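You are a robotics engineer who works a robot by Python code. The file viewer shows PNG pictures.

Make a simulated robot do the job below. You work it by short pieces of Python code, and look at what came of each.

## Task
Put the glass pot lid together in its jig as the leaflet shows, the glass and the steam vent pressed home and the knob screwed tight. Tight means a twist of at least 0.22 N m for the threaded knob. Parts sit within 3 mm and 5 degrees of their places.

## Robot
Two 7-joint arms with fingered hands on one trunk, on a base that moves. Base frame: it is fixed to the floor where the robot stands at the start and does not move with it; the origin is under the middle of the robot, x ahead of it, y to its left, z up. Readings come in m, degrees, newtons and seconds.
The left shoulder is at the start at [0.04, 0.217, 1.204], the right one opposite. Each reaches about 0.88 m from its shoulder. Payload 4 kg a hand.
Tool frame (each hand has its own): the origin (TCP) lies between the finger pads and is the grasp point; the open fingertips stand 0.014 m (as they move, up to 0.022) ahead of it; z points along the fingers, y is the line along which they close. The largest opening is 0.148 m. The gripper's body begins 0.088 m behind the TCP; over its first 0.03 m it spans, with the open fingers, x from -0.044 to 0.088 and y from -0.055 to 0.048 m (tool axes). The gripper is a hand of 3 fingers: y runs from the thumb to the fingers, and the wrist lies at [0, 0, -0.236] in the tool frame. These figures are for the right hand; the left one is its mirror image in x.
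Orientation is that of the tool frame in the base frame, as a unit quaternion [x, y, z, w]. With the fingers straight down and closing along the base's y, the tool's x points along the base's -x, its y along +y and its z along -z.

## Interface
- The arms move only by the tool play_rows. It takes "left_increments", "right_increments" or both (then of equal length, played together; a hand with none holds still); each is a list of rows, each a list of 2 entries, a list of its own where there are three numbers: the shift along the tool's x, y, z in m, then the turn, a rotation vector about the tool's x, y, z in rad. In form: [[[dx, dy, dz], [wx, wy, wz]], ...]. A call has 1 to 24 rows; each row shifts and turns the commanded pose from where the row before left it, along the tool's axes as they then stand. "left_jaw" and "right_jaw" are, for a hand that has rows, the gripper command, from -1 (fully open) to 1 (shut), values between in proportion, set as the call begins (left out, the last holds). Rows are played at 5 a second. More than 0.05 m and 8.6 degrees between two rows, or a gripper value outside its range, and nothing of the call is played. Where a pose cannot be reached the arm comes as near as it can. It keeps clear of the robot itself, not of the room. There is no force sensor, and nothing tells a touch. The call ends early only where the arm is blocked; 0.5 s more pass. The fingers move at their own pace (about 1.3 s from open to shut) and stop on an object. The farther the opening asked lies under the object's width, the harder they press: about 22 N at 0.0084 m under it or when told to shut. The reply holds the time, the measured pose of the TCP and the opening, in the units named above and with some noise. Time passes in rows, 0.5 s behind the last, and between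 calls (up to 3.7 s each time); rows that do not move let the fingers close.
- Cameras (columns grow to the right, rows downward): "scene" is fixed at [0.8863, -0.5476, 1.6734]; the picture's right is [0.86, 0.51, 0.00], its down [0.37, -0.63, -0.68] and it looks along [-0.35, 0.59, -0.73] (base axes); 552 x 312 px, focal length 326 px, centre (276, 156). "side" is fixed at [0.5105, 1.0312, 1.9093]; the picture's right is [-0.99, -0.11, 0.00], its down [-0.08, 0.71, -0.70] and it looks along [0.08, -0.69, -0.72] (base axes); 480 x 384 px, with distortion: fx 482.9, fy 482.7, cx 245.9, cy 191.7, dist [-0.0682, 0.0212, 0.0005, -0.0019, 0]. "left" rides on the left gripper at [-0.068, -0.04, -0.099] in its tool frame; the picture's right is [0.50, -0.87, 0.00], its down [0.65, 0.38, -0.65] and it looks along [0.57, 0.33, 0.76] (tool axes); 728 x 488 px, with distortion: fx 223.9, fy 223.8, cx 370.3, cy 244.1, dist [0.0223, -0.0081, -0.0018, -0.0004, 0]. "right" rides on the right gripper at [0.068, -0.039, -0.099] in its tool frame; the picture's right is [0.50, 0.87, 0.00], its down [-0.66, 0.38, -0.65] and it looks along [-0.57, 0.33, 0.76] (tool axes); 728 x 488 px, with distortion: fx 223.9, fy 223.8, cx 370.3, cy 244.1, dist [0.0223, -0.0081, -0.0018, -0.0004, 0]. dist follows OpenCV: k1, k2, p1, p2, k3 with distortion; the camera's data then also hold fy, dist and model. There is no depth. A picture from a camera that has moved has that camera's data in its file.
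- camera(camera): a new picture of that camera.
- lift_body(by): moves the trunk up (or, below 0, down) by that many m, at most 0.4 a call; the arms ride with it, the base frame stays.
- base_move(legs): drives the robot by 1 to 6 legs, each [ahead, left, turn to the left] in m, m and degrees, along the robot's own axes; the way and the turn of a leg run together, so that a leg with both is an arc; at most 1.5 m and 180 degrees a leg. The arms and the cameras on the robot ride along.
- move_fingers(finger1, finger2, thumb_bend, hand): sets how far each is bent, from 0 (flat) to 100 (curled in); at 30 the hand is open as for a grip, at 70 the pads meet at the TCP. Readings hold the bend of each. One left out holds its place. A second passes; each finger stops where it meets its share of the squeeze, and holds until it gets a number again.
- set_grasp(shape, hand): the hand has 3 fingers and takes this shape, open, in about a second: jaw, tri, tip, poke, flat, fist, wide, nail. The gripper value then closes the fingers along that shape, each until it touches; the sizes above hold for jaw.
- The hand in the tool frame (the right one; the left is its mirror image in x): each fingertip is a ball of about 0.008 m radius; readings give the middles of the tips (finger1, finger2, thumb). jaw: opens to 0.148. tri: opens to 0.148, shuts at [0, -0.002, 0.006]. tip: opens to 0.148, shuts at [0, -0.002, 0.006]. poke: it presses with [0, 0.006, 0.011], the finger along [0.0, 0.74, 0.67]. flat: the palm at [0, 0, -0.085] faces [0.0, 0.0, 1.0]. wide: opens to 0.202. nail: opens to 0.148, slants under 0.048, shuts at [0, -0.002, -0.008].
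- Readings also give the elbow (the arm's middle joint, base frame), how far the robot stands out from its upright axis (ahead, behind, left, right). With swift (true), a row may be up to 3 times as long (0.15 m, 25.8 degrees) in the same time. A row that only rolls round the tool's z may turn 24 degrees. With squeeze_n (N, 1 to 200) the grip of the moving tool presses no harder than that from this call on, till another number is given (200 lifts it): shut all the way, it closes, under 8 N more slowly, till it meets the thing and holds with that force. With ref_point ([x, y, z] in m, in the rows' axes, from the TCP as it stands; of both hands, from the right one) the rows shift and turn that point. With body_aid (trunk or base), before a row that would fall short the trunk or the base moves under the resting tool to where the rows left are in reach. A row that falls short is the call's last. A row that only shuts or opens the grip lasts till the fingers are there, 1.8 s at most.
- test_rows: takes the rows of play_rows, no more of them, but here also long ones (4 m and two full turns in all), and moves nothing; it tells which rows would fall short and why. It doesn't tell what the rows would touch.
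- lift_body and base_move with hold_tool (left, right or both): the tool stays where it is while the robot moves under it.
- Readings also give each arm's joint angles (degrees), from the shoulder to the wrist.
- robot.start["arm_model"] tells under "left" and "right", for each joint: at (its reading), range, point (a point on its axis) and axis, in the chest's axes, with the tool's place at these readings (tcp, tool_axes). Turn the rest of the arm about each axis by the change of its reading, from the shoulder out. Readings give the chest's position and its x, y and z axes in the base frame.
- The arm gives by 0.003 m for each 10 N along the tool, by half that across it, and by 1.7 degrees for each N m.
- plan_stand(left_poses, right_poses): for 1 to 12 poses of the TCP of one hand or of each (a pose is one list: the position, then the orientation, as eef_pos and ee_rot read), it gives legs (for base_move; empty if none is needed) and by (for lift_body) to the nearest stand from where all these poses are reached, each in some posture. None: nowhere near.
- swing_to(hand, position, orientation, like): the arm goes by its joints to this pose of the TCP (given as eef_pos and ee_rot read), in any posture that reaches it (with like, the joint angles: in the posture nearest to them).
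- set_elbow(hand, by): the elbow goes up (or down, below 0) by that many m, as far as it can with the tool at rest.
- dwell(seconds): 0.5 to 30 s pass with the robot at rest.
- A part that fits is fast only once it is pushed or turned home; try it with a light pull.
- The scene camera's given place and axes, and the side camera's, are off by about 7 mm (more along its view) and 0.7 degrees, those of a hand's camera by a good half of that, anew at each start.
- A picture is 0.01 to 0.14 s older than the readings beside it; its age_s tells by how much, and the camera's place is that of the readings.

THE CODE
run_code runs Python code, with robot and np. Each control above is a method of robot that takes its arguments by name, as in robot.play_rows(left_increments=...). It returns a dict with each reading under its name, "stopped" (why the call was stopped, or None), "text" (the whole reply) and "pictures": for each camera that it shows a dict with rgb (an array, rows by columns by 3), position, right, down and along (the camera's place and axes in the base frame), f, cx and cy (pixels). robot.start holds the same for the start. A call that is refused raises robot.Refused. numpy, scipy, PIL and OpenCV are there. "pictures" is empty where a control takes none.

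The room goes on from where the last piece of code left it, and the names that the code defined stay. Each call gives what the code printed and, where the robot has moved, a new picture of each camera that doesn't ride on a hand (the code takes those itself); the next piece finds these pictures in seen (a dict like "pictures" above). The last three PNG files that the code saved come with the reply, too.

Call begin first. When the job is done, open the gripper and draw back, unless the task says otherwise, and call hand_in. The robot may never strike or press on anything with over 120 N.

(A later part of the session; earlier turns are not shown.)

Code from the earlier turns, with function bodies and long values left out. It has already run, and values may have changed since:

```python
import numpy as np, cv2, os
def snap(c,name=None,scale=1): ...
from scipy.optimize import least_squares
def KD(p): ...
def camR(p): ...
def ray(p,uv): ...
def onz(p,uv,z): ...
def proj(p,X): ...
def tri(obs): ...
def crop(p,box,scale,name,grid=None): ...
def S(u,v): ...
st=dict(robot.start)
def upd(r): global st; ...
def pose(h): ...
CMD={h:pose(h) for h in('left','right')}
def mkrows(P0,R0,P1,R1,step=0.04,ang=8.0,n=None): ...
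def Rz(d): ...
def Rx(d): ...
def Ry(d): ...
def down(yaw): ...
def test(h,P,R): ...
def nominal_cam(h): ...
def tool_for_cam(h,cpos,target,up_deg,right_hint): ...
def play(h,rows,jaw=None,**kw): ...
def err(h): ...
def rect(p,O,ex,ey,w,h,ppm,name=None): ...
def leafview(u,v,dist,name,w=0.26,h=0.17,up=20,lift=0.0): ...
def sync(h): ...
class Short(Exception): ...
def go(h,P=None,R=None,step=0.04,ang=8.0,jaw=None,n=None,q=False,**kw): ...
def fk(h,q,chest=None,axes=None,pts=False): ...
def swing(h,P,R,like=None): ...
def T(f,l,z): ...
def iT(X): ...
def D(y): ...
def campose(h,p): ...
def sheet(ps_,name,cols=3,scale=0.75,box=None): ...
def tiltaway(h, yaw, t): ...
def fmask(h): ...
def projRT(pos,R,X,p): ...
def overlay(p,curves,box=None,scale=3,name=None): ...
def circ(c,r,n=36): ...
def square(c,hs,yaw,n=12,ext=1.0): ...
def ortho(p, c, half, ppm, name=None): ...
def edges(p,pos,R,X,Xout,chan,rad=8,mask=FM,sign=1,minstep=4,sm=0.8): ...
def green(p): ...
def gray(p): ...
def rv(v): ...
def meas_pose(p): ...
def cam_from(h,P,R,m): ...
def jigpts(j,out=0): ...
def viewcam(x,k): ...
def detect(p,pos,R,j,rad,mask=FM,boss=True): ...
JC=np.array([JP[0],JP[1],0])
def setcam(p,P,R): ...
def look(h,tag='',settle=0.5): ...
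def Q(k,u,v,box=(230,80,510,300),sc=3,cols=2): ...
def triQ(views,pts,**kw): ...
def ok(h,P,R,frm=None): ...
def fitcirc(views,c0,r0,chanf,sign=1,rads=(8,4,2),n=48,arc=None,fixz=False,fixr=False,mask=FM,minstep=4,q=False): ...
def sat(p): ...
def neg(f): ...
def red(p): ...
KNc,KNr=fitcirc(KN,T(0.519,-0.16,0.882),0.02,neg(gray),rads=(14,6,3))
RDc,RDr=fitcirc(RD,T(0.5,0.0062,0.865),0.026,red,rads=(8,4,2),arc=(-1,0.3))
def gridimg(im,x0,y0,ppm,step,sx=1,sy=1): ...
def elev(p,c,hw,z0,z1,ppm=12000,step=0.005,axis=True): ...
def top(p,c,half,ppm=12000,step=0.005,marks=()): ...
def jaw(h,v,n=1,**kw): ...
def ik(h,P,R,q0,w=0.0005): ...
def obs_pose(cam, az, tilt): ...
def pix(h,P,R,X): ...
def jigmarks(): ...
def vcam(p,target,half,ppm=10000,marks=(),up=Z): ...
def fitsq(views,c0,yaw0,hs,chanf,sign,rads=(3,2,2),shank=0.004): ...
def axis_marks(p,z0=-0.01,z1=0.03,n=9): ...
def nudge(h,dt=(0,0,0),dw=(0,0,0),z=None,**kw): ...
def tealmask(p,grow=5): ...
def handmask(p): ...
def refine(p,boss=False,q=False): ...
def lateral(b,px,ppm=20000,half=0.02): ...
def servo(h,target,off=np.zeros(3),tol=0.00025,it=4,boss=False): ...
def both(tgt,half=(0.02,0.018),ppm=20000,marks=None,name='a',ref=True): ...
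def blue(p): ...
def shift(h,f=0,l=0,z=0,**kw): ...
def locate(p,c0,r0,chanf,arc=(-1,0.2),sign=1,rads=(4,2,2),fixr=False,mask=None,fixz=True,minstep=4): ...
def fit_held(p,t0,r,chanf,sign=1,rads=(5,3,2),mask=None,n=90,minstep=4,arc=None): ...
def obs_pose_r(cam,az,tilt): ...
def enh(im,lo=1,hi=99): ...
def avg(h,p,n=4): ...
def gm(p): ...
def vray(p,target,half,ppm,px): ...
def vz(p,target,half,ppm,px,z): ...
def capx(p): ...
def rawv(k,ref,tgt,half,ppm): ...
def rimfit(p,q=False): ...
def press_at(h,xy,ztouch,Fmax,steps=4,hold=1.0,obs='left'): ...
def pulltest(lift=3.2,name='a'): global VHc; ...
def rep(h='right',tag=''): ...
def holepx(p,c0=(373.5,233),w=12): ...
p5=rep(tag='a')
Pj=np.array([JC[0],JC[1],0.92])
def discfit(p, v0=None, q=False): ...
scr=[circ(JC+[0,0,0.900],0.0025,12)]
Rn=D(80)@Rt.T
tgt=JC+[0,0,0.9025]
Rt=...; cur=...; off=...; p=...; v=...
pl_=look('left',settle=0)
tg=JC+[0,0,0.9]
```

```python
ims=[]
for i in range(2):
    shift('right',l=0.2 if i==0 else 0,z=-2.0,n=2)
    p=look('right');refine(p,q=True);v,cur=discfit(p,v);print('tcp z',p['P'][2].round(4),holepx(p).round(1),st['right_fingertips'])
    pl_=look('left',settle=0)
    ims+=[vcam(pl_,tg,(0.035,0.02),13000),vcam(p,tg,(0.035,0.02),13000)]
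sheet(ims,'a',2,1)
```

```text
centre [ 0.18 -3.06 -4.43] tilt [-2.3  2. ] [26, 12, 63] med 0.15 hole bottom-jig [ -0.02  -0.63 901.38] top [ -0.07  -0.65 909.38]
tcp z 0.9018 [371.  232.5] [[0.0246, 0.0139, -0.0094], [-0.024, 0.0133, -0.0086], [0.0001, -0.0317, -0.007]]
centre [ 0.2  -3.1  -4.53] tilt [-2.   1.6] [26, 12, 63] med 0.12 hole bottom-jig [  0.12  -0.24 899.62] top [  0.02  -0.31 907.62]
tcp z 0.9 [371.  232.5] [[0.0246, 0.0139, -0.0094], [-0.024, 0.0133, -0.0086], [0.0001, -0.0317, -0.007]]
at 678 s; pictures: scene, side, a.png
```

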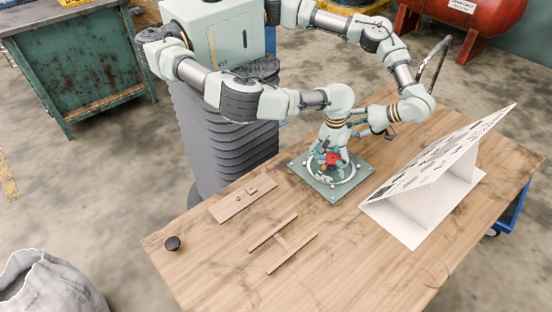

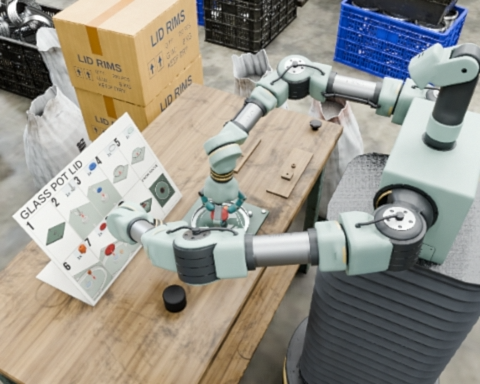

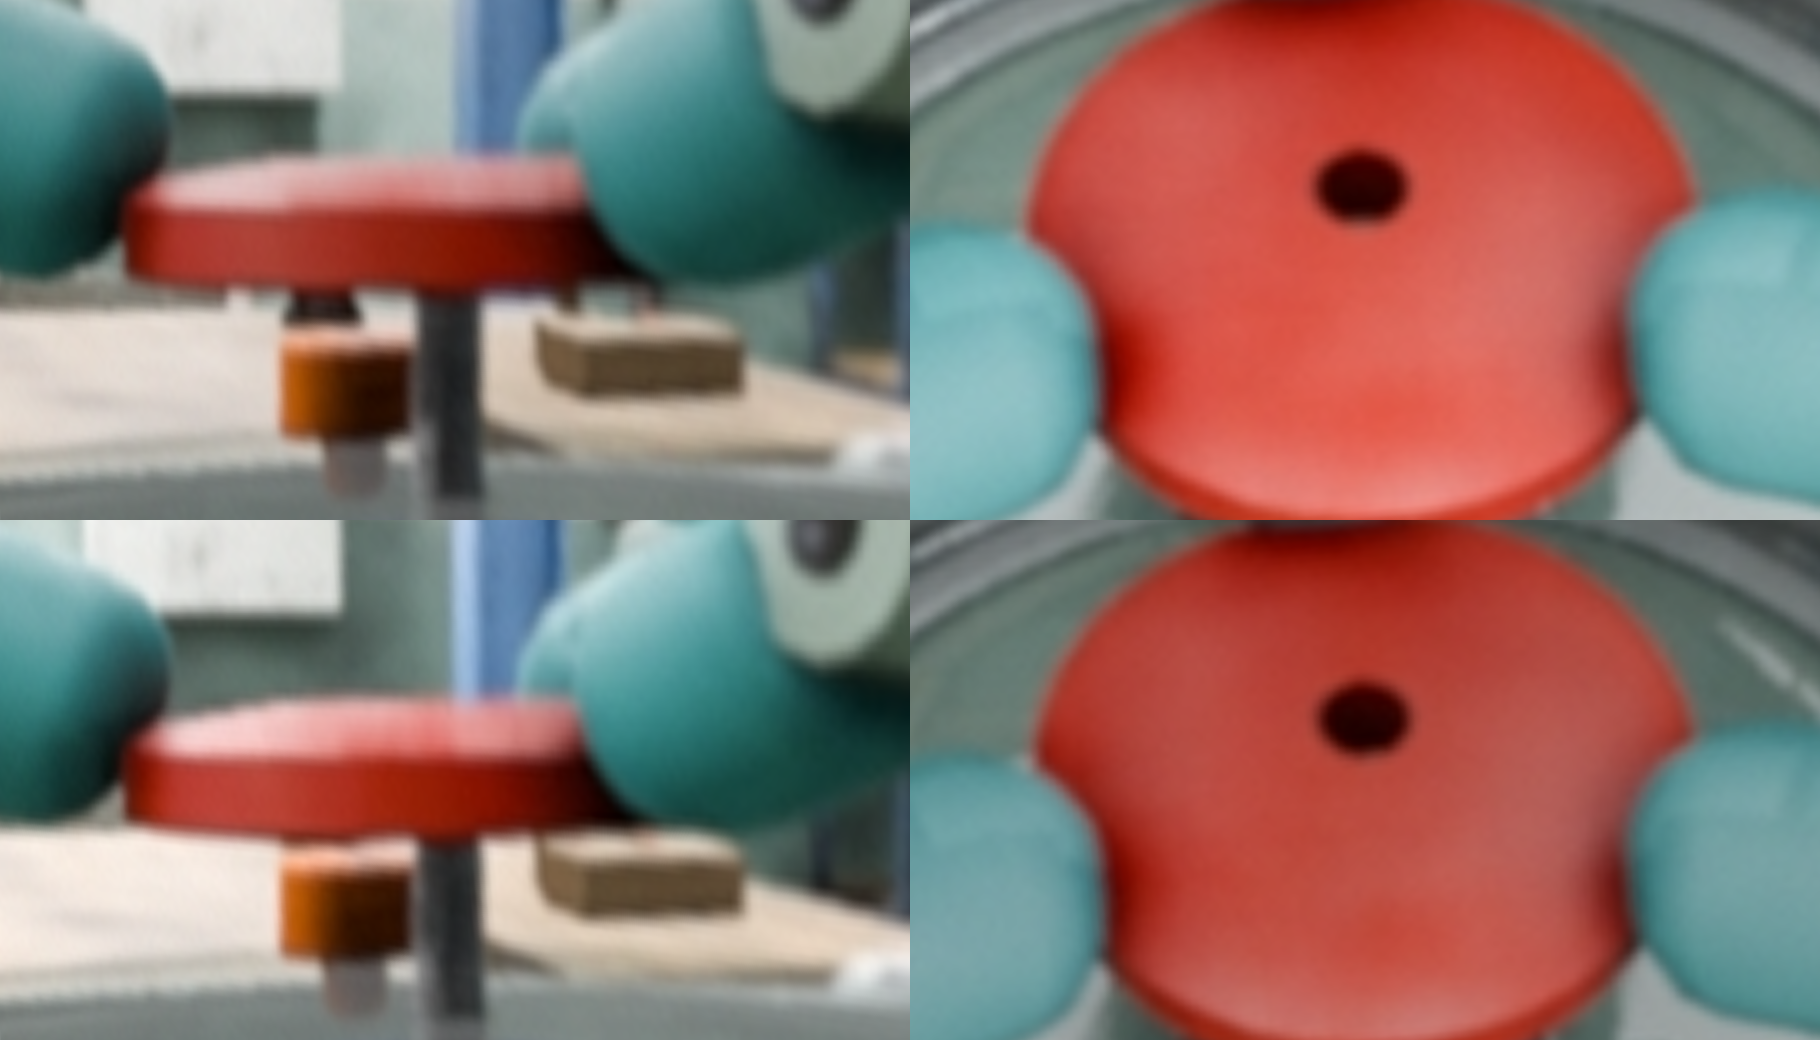

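```python
ims=[];h0=holepx(p);tg=JC+[0,0,0.893]
for i in range(4):
    shift('right',z=-3.0,n=3)
    p=look('right');refine(p,q=True);v,cur=discfit(p,v);print('tcp z',p['P'][2].round(4),'cmd',CMD['right'][0][2].round(4),holepx(p).round(1),st['right_fingertips'])
    pl_=look('left',settle=0)
    ims+=[vcam(pl_,tg,(0.035,0.016),13000),vcam(p,tg+[0,0,0.006],(0.035,0.016),13000)]
    if abs(v[2]+0.004)>0.0025 or p['P'][2]-CMD['right'][0][2]>0.002: print('contact?');break
sheet(ims,'a',2,1)
```

```text
centre [-0.55 -2.59 -3.49] tilt [-2.2  1.2] [27, 13, 62] med 0.13 hole bottom-jig [  0.42   0.61 895.58] top [  0.35   0.48 903.58]
tcp z 0.897 cmd 0.897 [370.6 233.4] [[0.0246, 0.0139, -0.0094], [-0.024, 0.0133, -0.0086], [0.0001, -0.0317, -0.007]]
centre [ 1.14 -3.15 -6.37] tilt [-4.3  3.6] [14, 8, 62] med 0.17 hole bottom-jig [ -0.49  -1.84 895.48] top [ -0.24  -1.7  903.48]
tcp z 0.894 cmd 0.894 [373.3 233.9] [[0.0247, 0.0137, -0.0097], [-0.0241, 0.0138, -0.0092], [0.0008, -0.0309, -0.0064]]
centre [-0.68 -2.76 -3.21] tilt [-3.6  1.5] [16, 10, 25] med 0.13 hole bottom-jig [  0.64   0.26 889.46] top [  0.75   0.14 897.46]
tcp z 0.8911 cmd 0.891 [370.6 232.9] [[0.0247, 0.0137, -0.0097], [-0.0241, 0.0138, -0.0092], [0.0008, -0.0309, -0.0064]]
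centre [-0.96 -3.03 -3.59] tilt [-3.8  3.2] [19, 9, 26] med 0.11 hole bottom-jig [  0.91   0.77 887.08] top [  1.09   0.87 895.08]
tcp z 0.8883 cmd 0.888 [368.5 234. ] [[0.0237, 0.0138, -0.0084], [-0.0251, 0.0124, -0.0085], [-0.0005, -0.0313, -0.0073]]
at 684 s; pictures: scene, side, a.png
```

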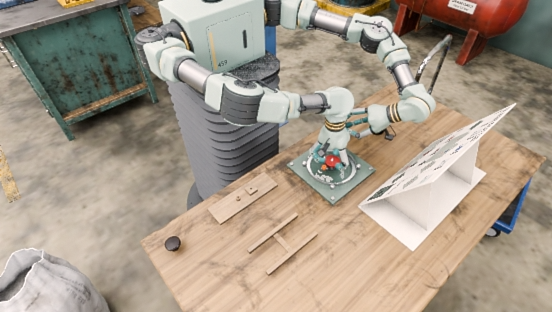

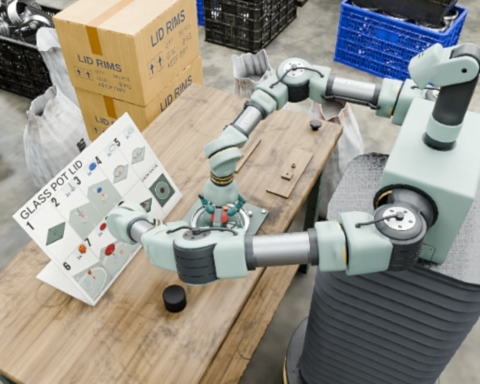

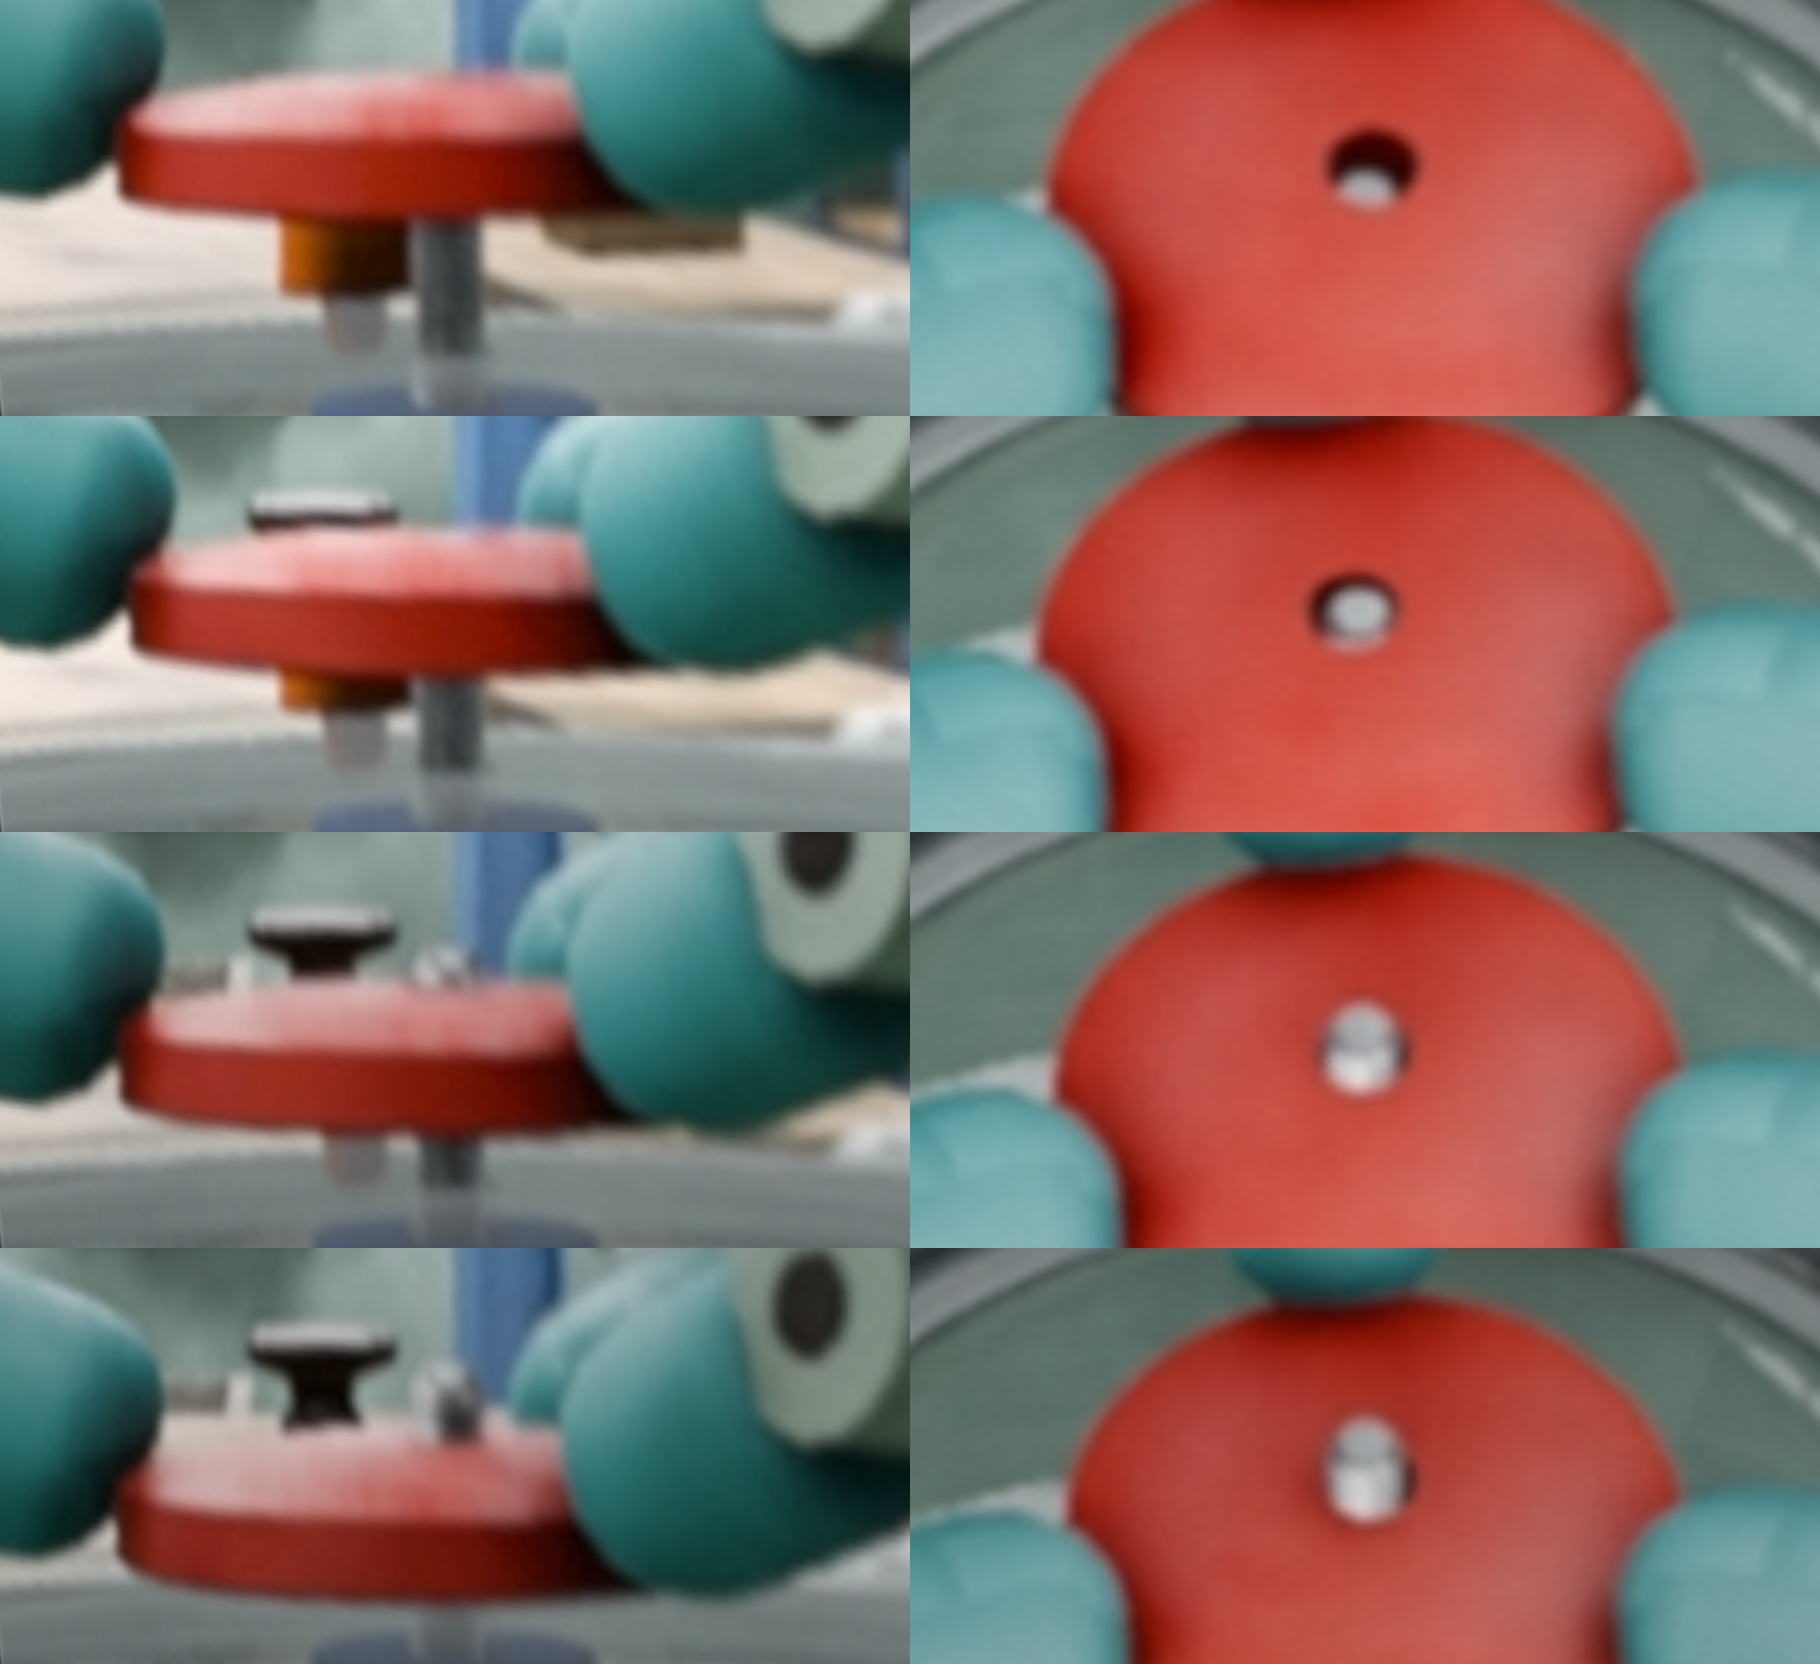

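```python
shift('right',f=-0.4,l=-0.3,z=-3.4,n=3)
p=look('right');refine(p,q=True);print('tcp z',p['P'][2].round(4),'cmd',CMD['right'][0][2].round(4),st['right_fingertips'])
pl_=look('left',settle=0);tg=JC+[0,0,0.889]
ims=[vcam(pl_,tg,(0.04,0.02),11000),vcam(p,tg,(0.04,0.02),11000)]
shift('right',z=2.0,n=4,jaw=0.26)
p=rep(tag='open');refine(p,q=True);pl_=look('left',settle=0)
ims+=[vcam(pl_,tg,(0.04,0.02),11000),vcam(p,tg,(0.04,0.02),11000)]
sheet(ims,'a',2,1)
```

```text
tcp z 0.8852 cmd 0.8846 [[0.0238, 0.0141, -0.0084], [-0.0243, 0.0128, -0.0087], [-0.0002, -0.0312, -0.0072]]
open z 0.8881 cmd 0.8866 open 0.0533 r [34.7 34.1 34.3] tz [-4.6 -5.2 -2.9] ball z [0.8908 0.8938 0.8926] t 687.7
at 688 s; pictures: scene, side, a.png
```

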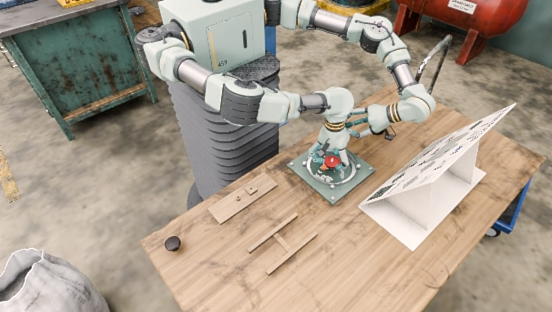

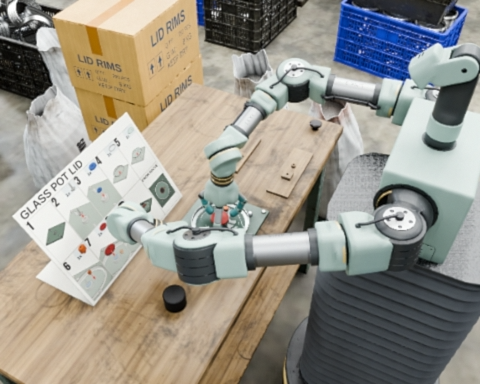

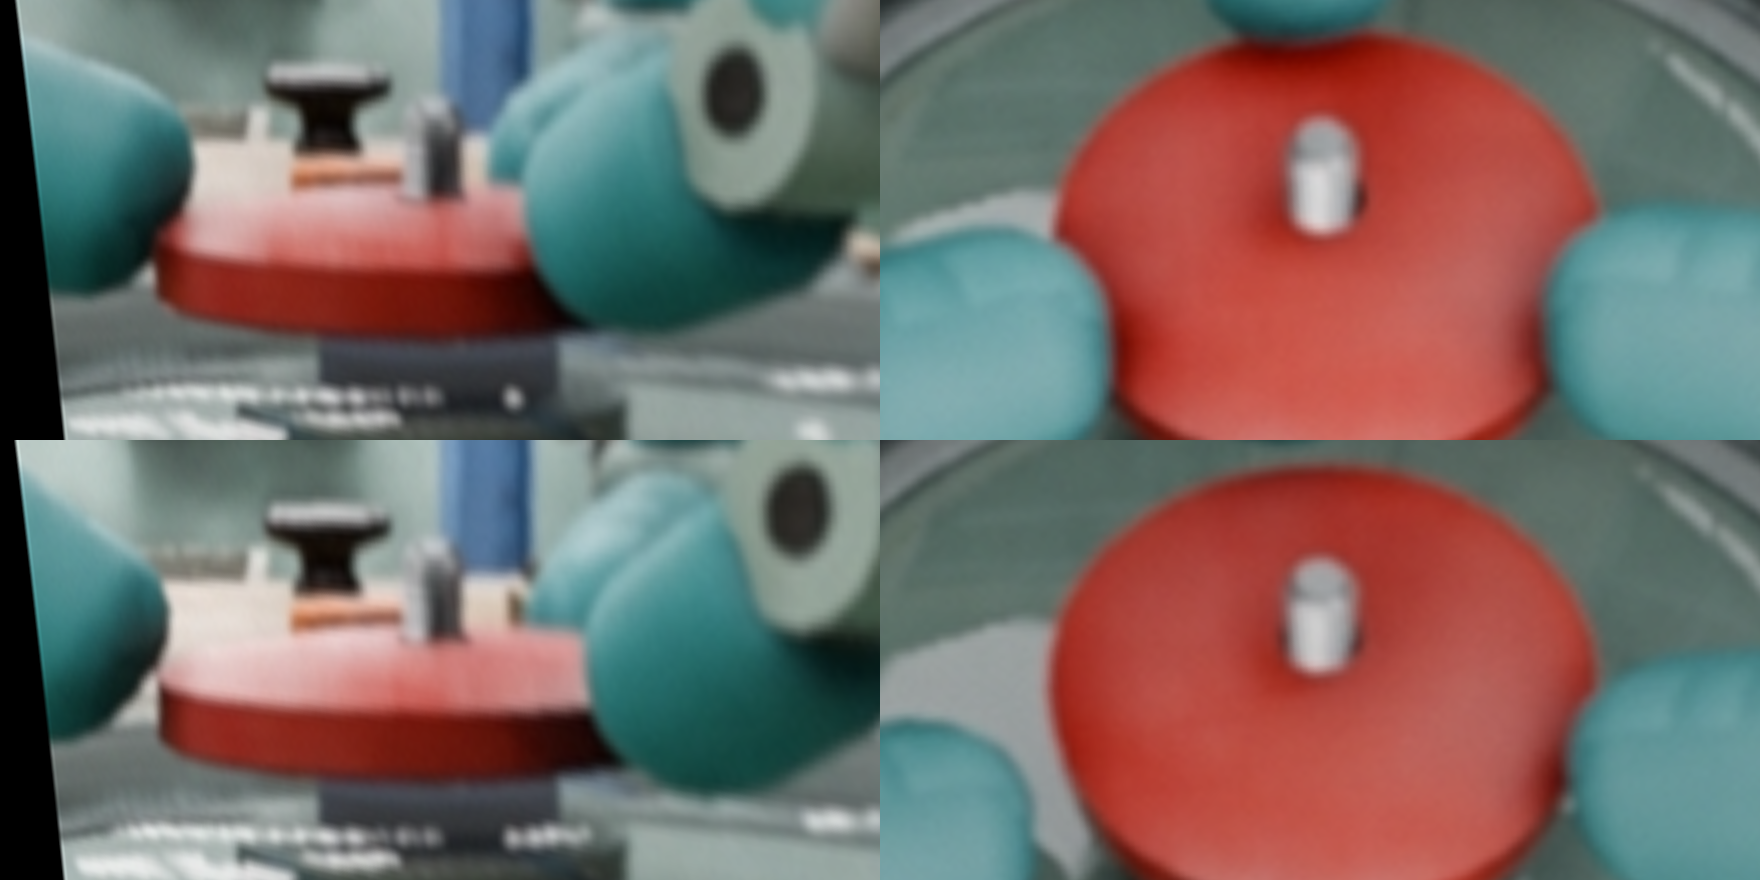

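```python
shift('right',z=6.0,n=4,jaw=0.18)
go('right',[JC[0],JC[1],0.93],D(80),step=0.008,q=True)
p=look('right');refine(p);pl_=look('left',settle=0)
c,t=locate(p,JC+[0,0,0.888],0.025,red,arc=(-1,0.1),rads=(5,3,2),mask=tealmask(p),fixr=True,fixz=False);print('disc-jig',(iT(c-JC)*1000).round(1))
sheet([vcam(pl_,tg,(0.045,0.03),10000),vcam(p,tg,(0.045,0.03),10000)],'a',2,1)
go('right',[JC[0],JC[1],0.97],q=True)
upd(robot.set_grasp(shape='jaw',hand='right'));jaw('right',0.1,n=2,squeeze_n=200)
Pk=np.array([KNc[0],KNc[1],0.95])
for y in (80,140,200,260,285): print(y,ok('right',Pk,D(y)))
```

```text
refine n [11 10 12  7] med 0.24 d [ 0.3  0.3 -1.2  0.6 -0.7  0.2] tcp-jig mm [ -0.23  -0.33 930.77] vs cmd [-0.2 -0.3  0.8]
c [0.5968 0.3742 0.8867] r 0.025 n 28 med 0.09
in tool frame mm [-1.89  0.09 44.04]
disc-jig [ -0.1   1.6 886.7]
80 True
140 True
200 True
260 True
285 True
at 695 s; pictures: scene, side, a.png
```

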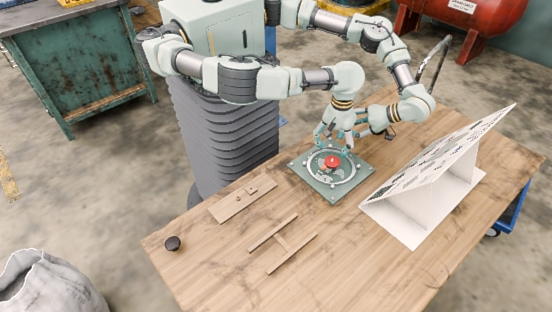

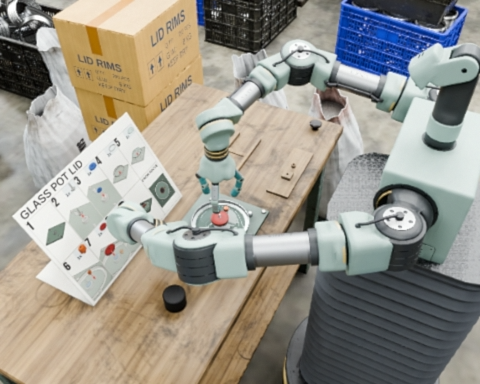

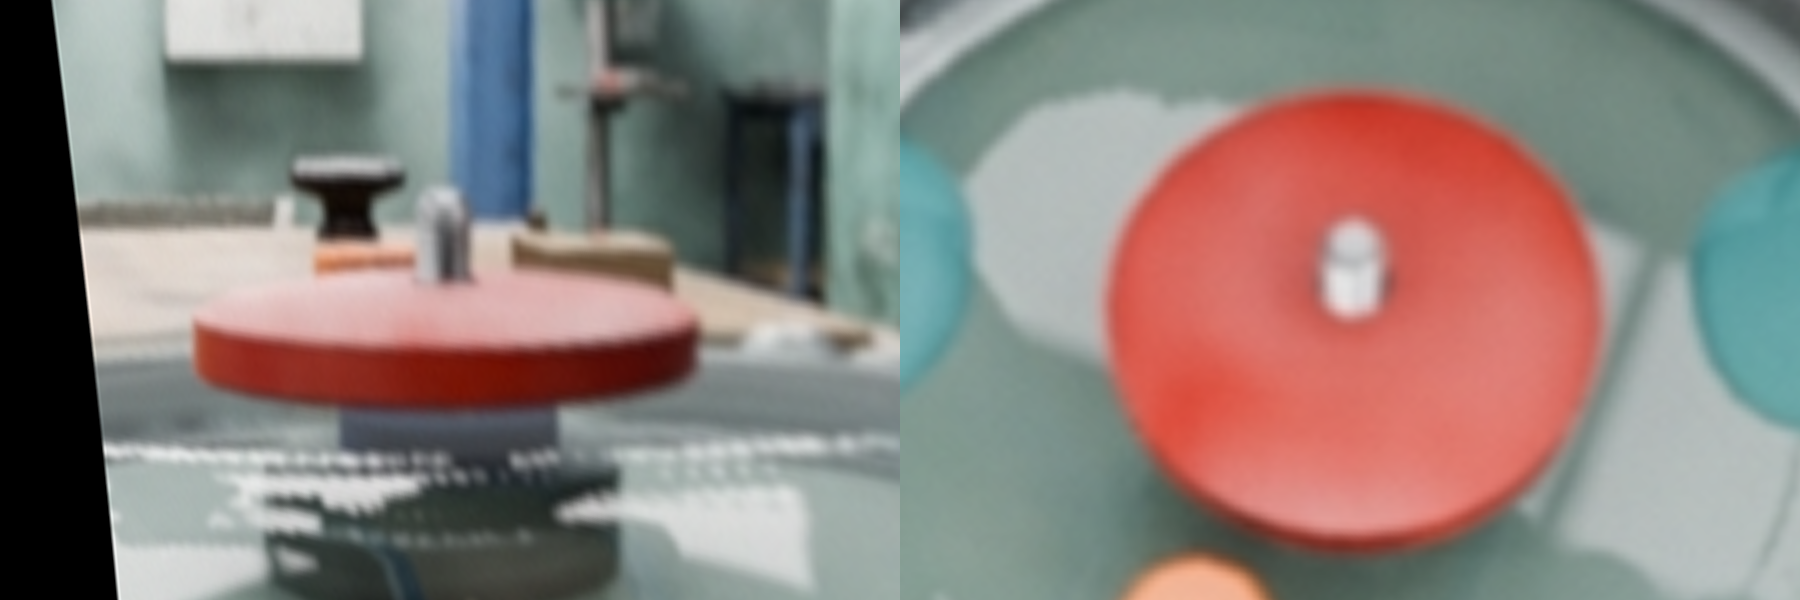

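```python
go('right',Pk,D(80))
go('right',Pk,D(180),q=True)
go('right',Pk,D(270))
print(st['right_joint angles'])
go('right',[KNc[0],KNc[1],0.905],step=0.02)
p=rep()
c,t=locate(p,[KNc[0],KNc[1],0.875],0.0218,neg(gray),arc=(-1,0.2),rads=(6,3,2),mask=tealmask(p),fixr=True,fixz=False)
sheet([overlay(p,[circ(c,0.0218,72)],box=(270,110,480,300),scale=4),overlay(p,[],box=(270,110,480,300),scale=4)],'a',2,1)
```

```text
right at [ 0.428  -0.324   0.9478] err mm [-1.1 -0.8 -2.2] deg [ 0.4 -0.   0.1] open 0.0649 t 698.7
right at [ 0.4295 -0.3234  0.947 ] err mm [ 0.4 -0.2 -3. ] deg [ 0.5 -0.1 -2.1] open 0.0649 t 704.7
[131.1, 68.7, -146.4, 106.1, -104.3, 82.4, -172.5]
right at [ 0.4293 -0.3238  0.9027] err mm [ 0.2 -0.6 -2.3] deg [ 0.3 -0.1 -2.3] open 0.0649 t 705.8
 z 0.902 cmd 0.905 open 0.0649 r [40.6 39.8 41.6] tz [5.9 6.  5. ] ball z [0.8964 0.8957 0.8971] t 706.3
c [ 0.5142 -0.1658  0.8706] r 0.0218 n 30 med 0.08
in tool frame mm [-3.93  2.82 31.41]
at 706 s; pictures: scene, side, a.png
```

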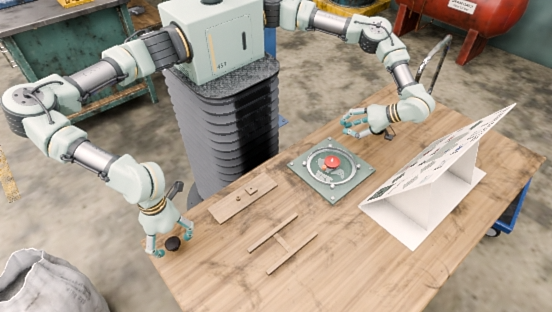

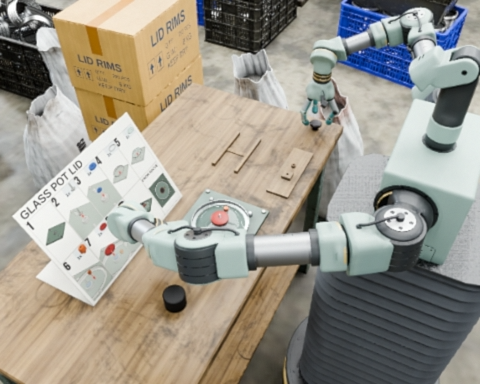

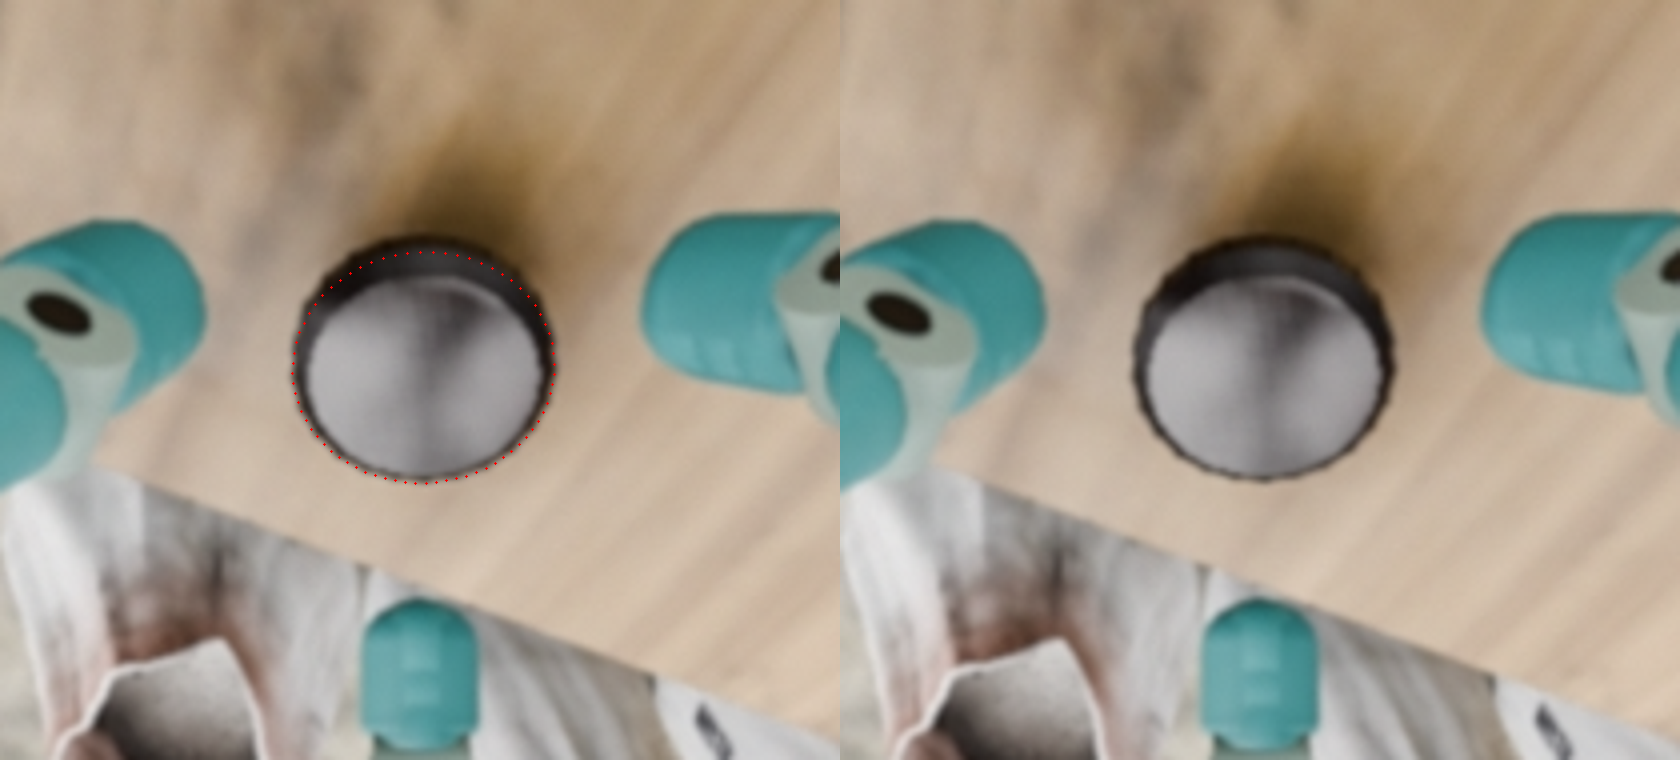

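```python
kv=[p]
for y in (170,80):
    go('right',[KNc[0],KNc[1],0.905],D(y),q=True,ang=8.5);kv.append(look('right'))
mk=np.zeros((488,728),bool)
for q in kv: mk|=tealmask(q)
c1,r1=fitcirc(kv,[KNc[0],KNc[1],0.875],0.021,neg(gray),1,(6,3,2),arc=(-1,0.0),mask=mk)
c2,r2=fitcirc(kv,[c1[0],c1[1],c1[2]-0.005],r1,neg(gray),1,(4,2,2),arc=(0.3,1),mask=mk,fixr=True)
c3,r3=fitcirc(kv,[c1[0],c1[1],0.878],0.018,gray,1,(4,2,2),mask=mk)
sheet([overlay(q,[circ(c1,r1,72),circ(c2,r2,72),circ(c3,r3,72)],box=(300,130,450,280),scale=4) for q in kv],'a',3,1)
print(st['right_joint angles'])
```

```text
c [ 0.5126 -0.1622  0.8767] r 0.021 n 74 med 0.44
c [ 0.5127 -0.162   0.8715] r 0.021 n 60 med 0.5
c [ 0.5125 -0.1625  0.8781] r 0.0181 n 123 med 0.43
[93.9, 74.9, -106.4, 105.1, -119.7, 92.1, 15.6]
at 713 s; pictures: scene, side, a.png
```

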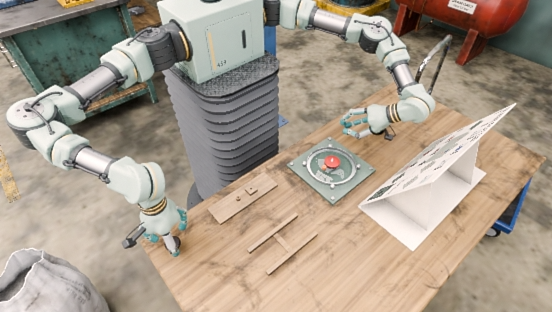

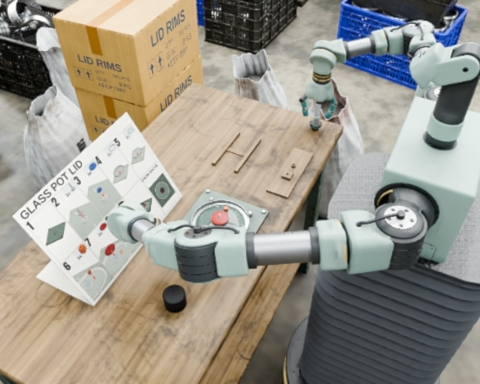

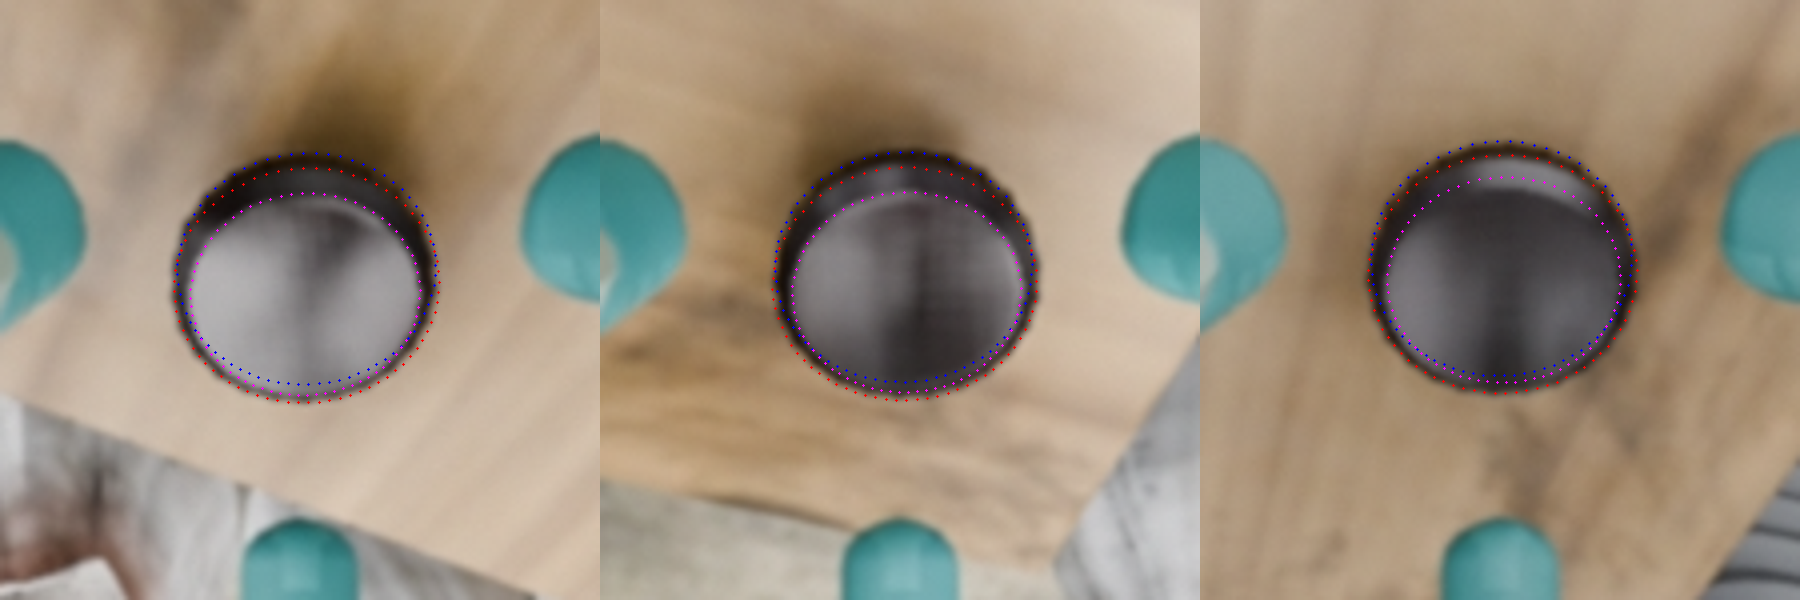

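```python
KN=T(0.5126,-0.1621,0.874)
go('right',[KN[0],KN[1],0.885],D(80),step=0.008,q=True)
p=rep()
c,t=locate(p,[KN[0],KN[1],0.8762],0.021,neg(gray),arc=(-1,0.0),rads=(4,2,2),mask=tealmask(p),fixr=False,fixz=True)
e=np.array([c[0],c[1],0.878])-p['P'];print(iT(e)*1000)
go('right',CMD['right'][0]+e,step=0.004,q=True)
p=rep()
c,t=locate(p,[KN[0],KN[1],0.8762],0.021,neg(gray),arc=(-1,0.0),rads=(4,2,2),mask=tealmask(p),fixr=False,fixz=True)
p0=p
jaw('right',1.0,n=1,squeeze_n=10);upd(robot.dwell(seconds=0.8))
p=rep(tag='shut')
sheet([overlay(q,[circ(c,0.021,72)],box=(270,130,480,320),scale=4) for q in (p0,p)],'a',2,1)
```

```text
z 0.8828 cmd 0.885 open 0.0649 r [40.6 39.8 41.6] tz [5.9 6.  5. ] ball z [0.8768 0.877  0.8778] t 714.5
c [ 0.5121 -0.1615  0.8762] r 0.0213 n 26 med 0.17
in tool frame mm [-0.24 -0.55  6.63]
[ 0.5849  0.1457 -4.8294]
 z 0.8783 cmd 0.8802 open 0.0649 r [40.6 39.8 41.6] tz [5.9 6.  5. ] ball z [0.8723 0.8725 0.8732] t 715.7
c [ 0.5124 -0.1611  0.8762] r 0.0214 n 24 med 0.19
in tool frame mm [-0.5   0.13  2.08]
shut z 0.8782 cmd 0.8802 open 0.0363 r [26.2 26.8 25.3] tz [6.5 6.2 5.9] ball z [0.8716 0.8722 0.8723] t 718.5
at 719 s; pictures: scene, side, a.png
```

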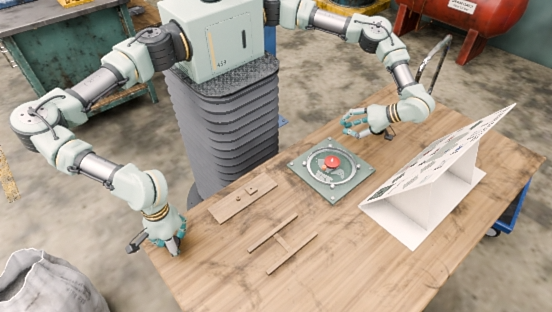

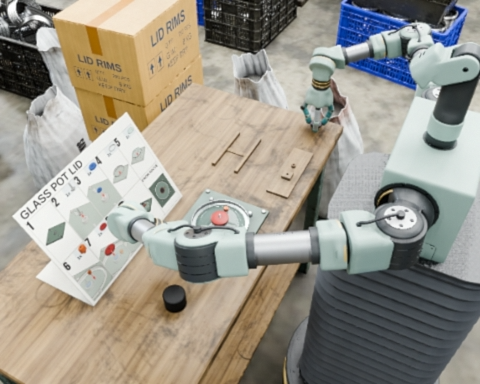

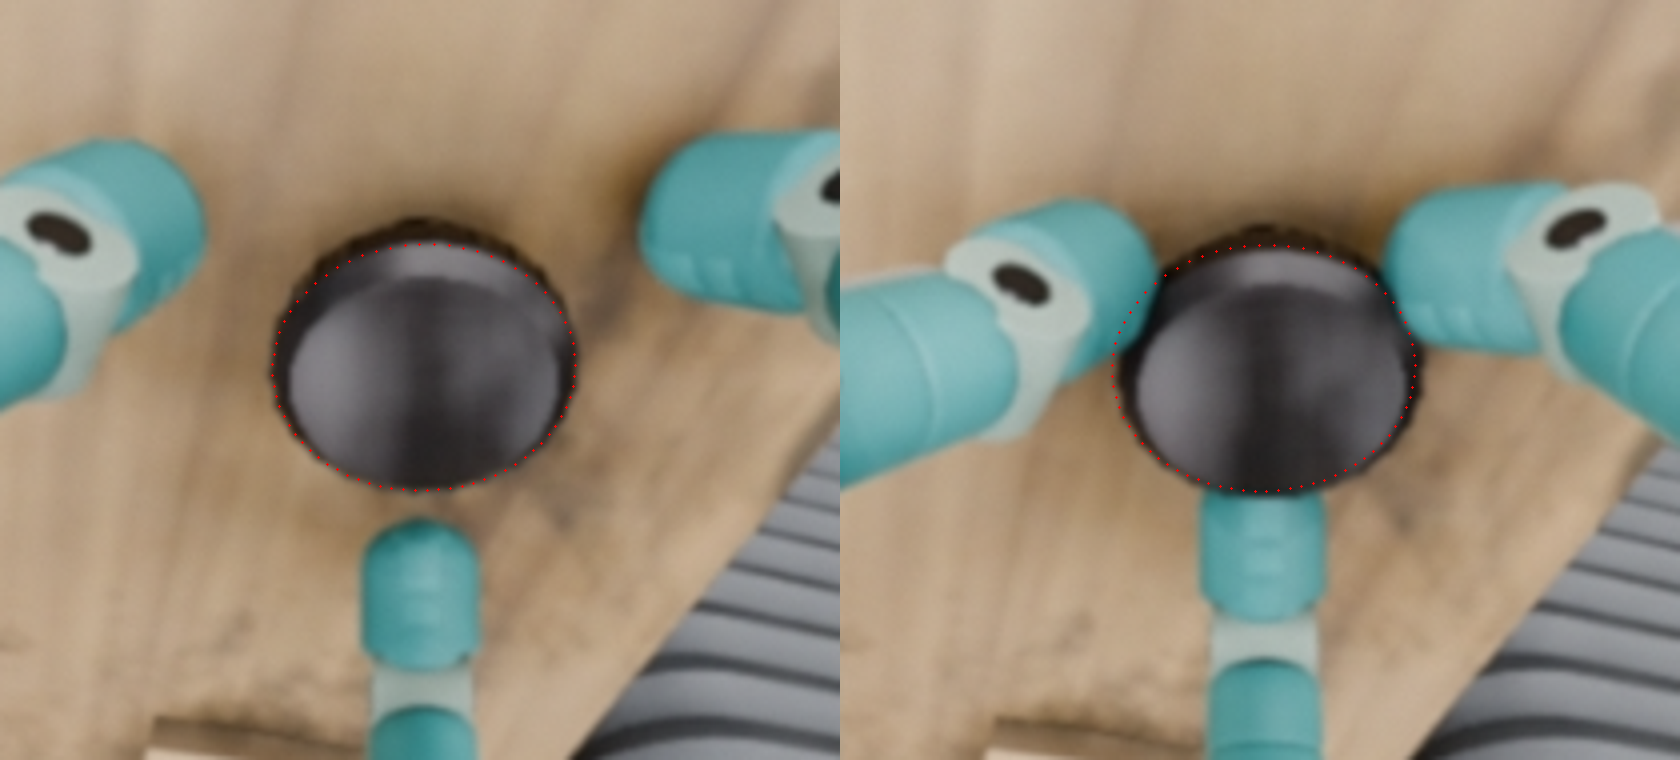

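```python
shift('right',z=10,step=0.003);pa=rep(tag='lift')
upd(robot.dwell(seconds=3));pb=rep(tag='wait')
for q in (p,pa,pb):
    c,t=locate(q,q['P']+q['R']@np.array([0,0,0.002]),0.0214,neg(gray),arc=(-1,0.0),rads=(4,2,2),mask=tealmask(q,3),fixr=True,fixz=False)
sheet([overlay(q,[],box=(270,130,480,320),scale=4) for q in (pa,pb)],'a',2,1)
```

```text
lift z 0.8876 cmd 0.8902 open 0.0363 r [26.2 26.8 25.3] tz [6.5 6.2 5.9] ball z [0.881  0.8816 0.8817] t 720.2
wait z 0.8876 cmd 0.8902 open 0.0363 r [26.2 26.8 25.3] tz [6.5 6.2 5.9] ball z [0.881  0.8815 0.8817] t 723.7
c [ 0.511  -0.1596  0.8759] r 0.0214 n 18 med 0.09
in tool frame mm [-1.67  1.84  2.33]
c [ 0.5116 -0.1594  0.8852] r 0.0214 n 18 med 0.08
in tool frame mm [-1.66  1.8   2.46]
c [ 0.5116 -0.1593  0.8851] r 0.0214 n 18 med 0.09
in tool frame mm [-1.71  1.83  2.5 ]
at 724 s; pictures: scene, side, a.png
```

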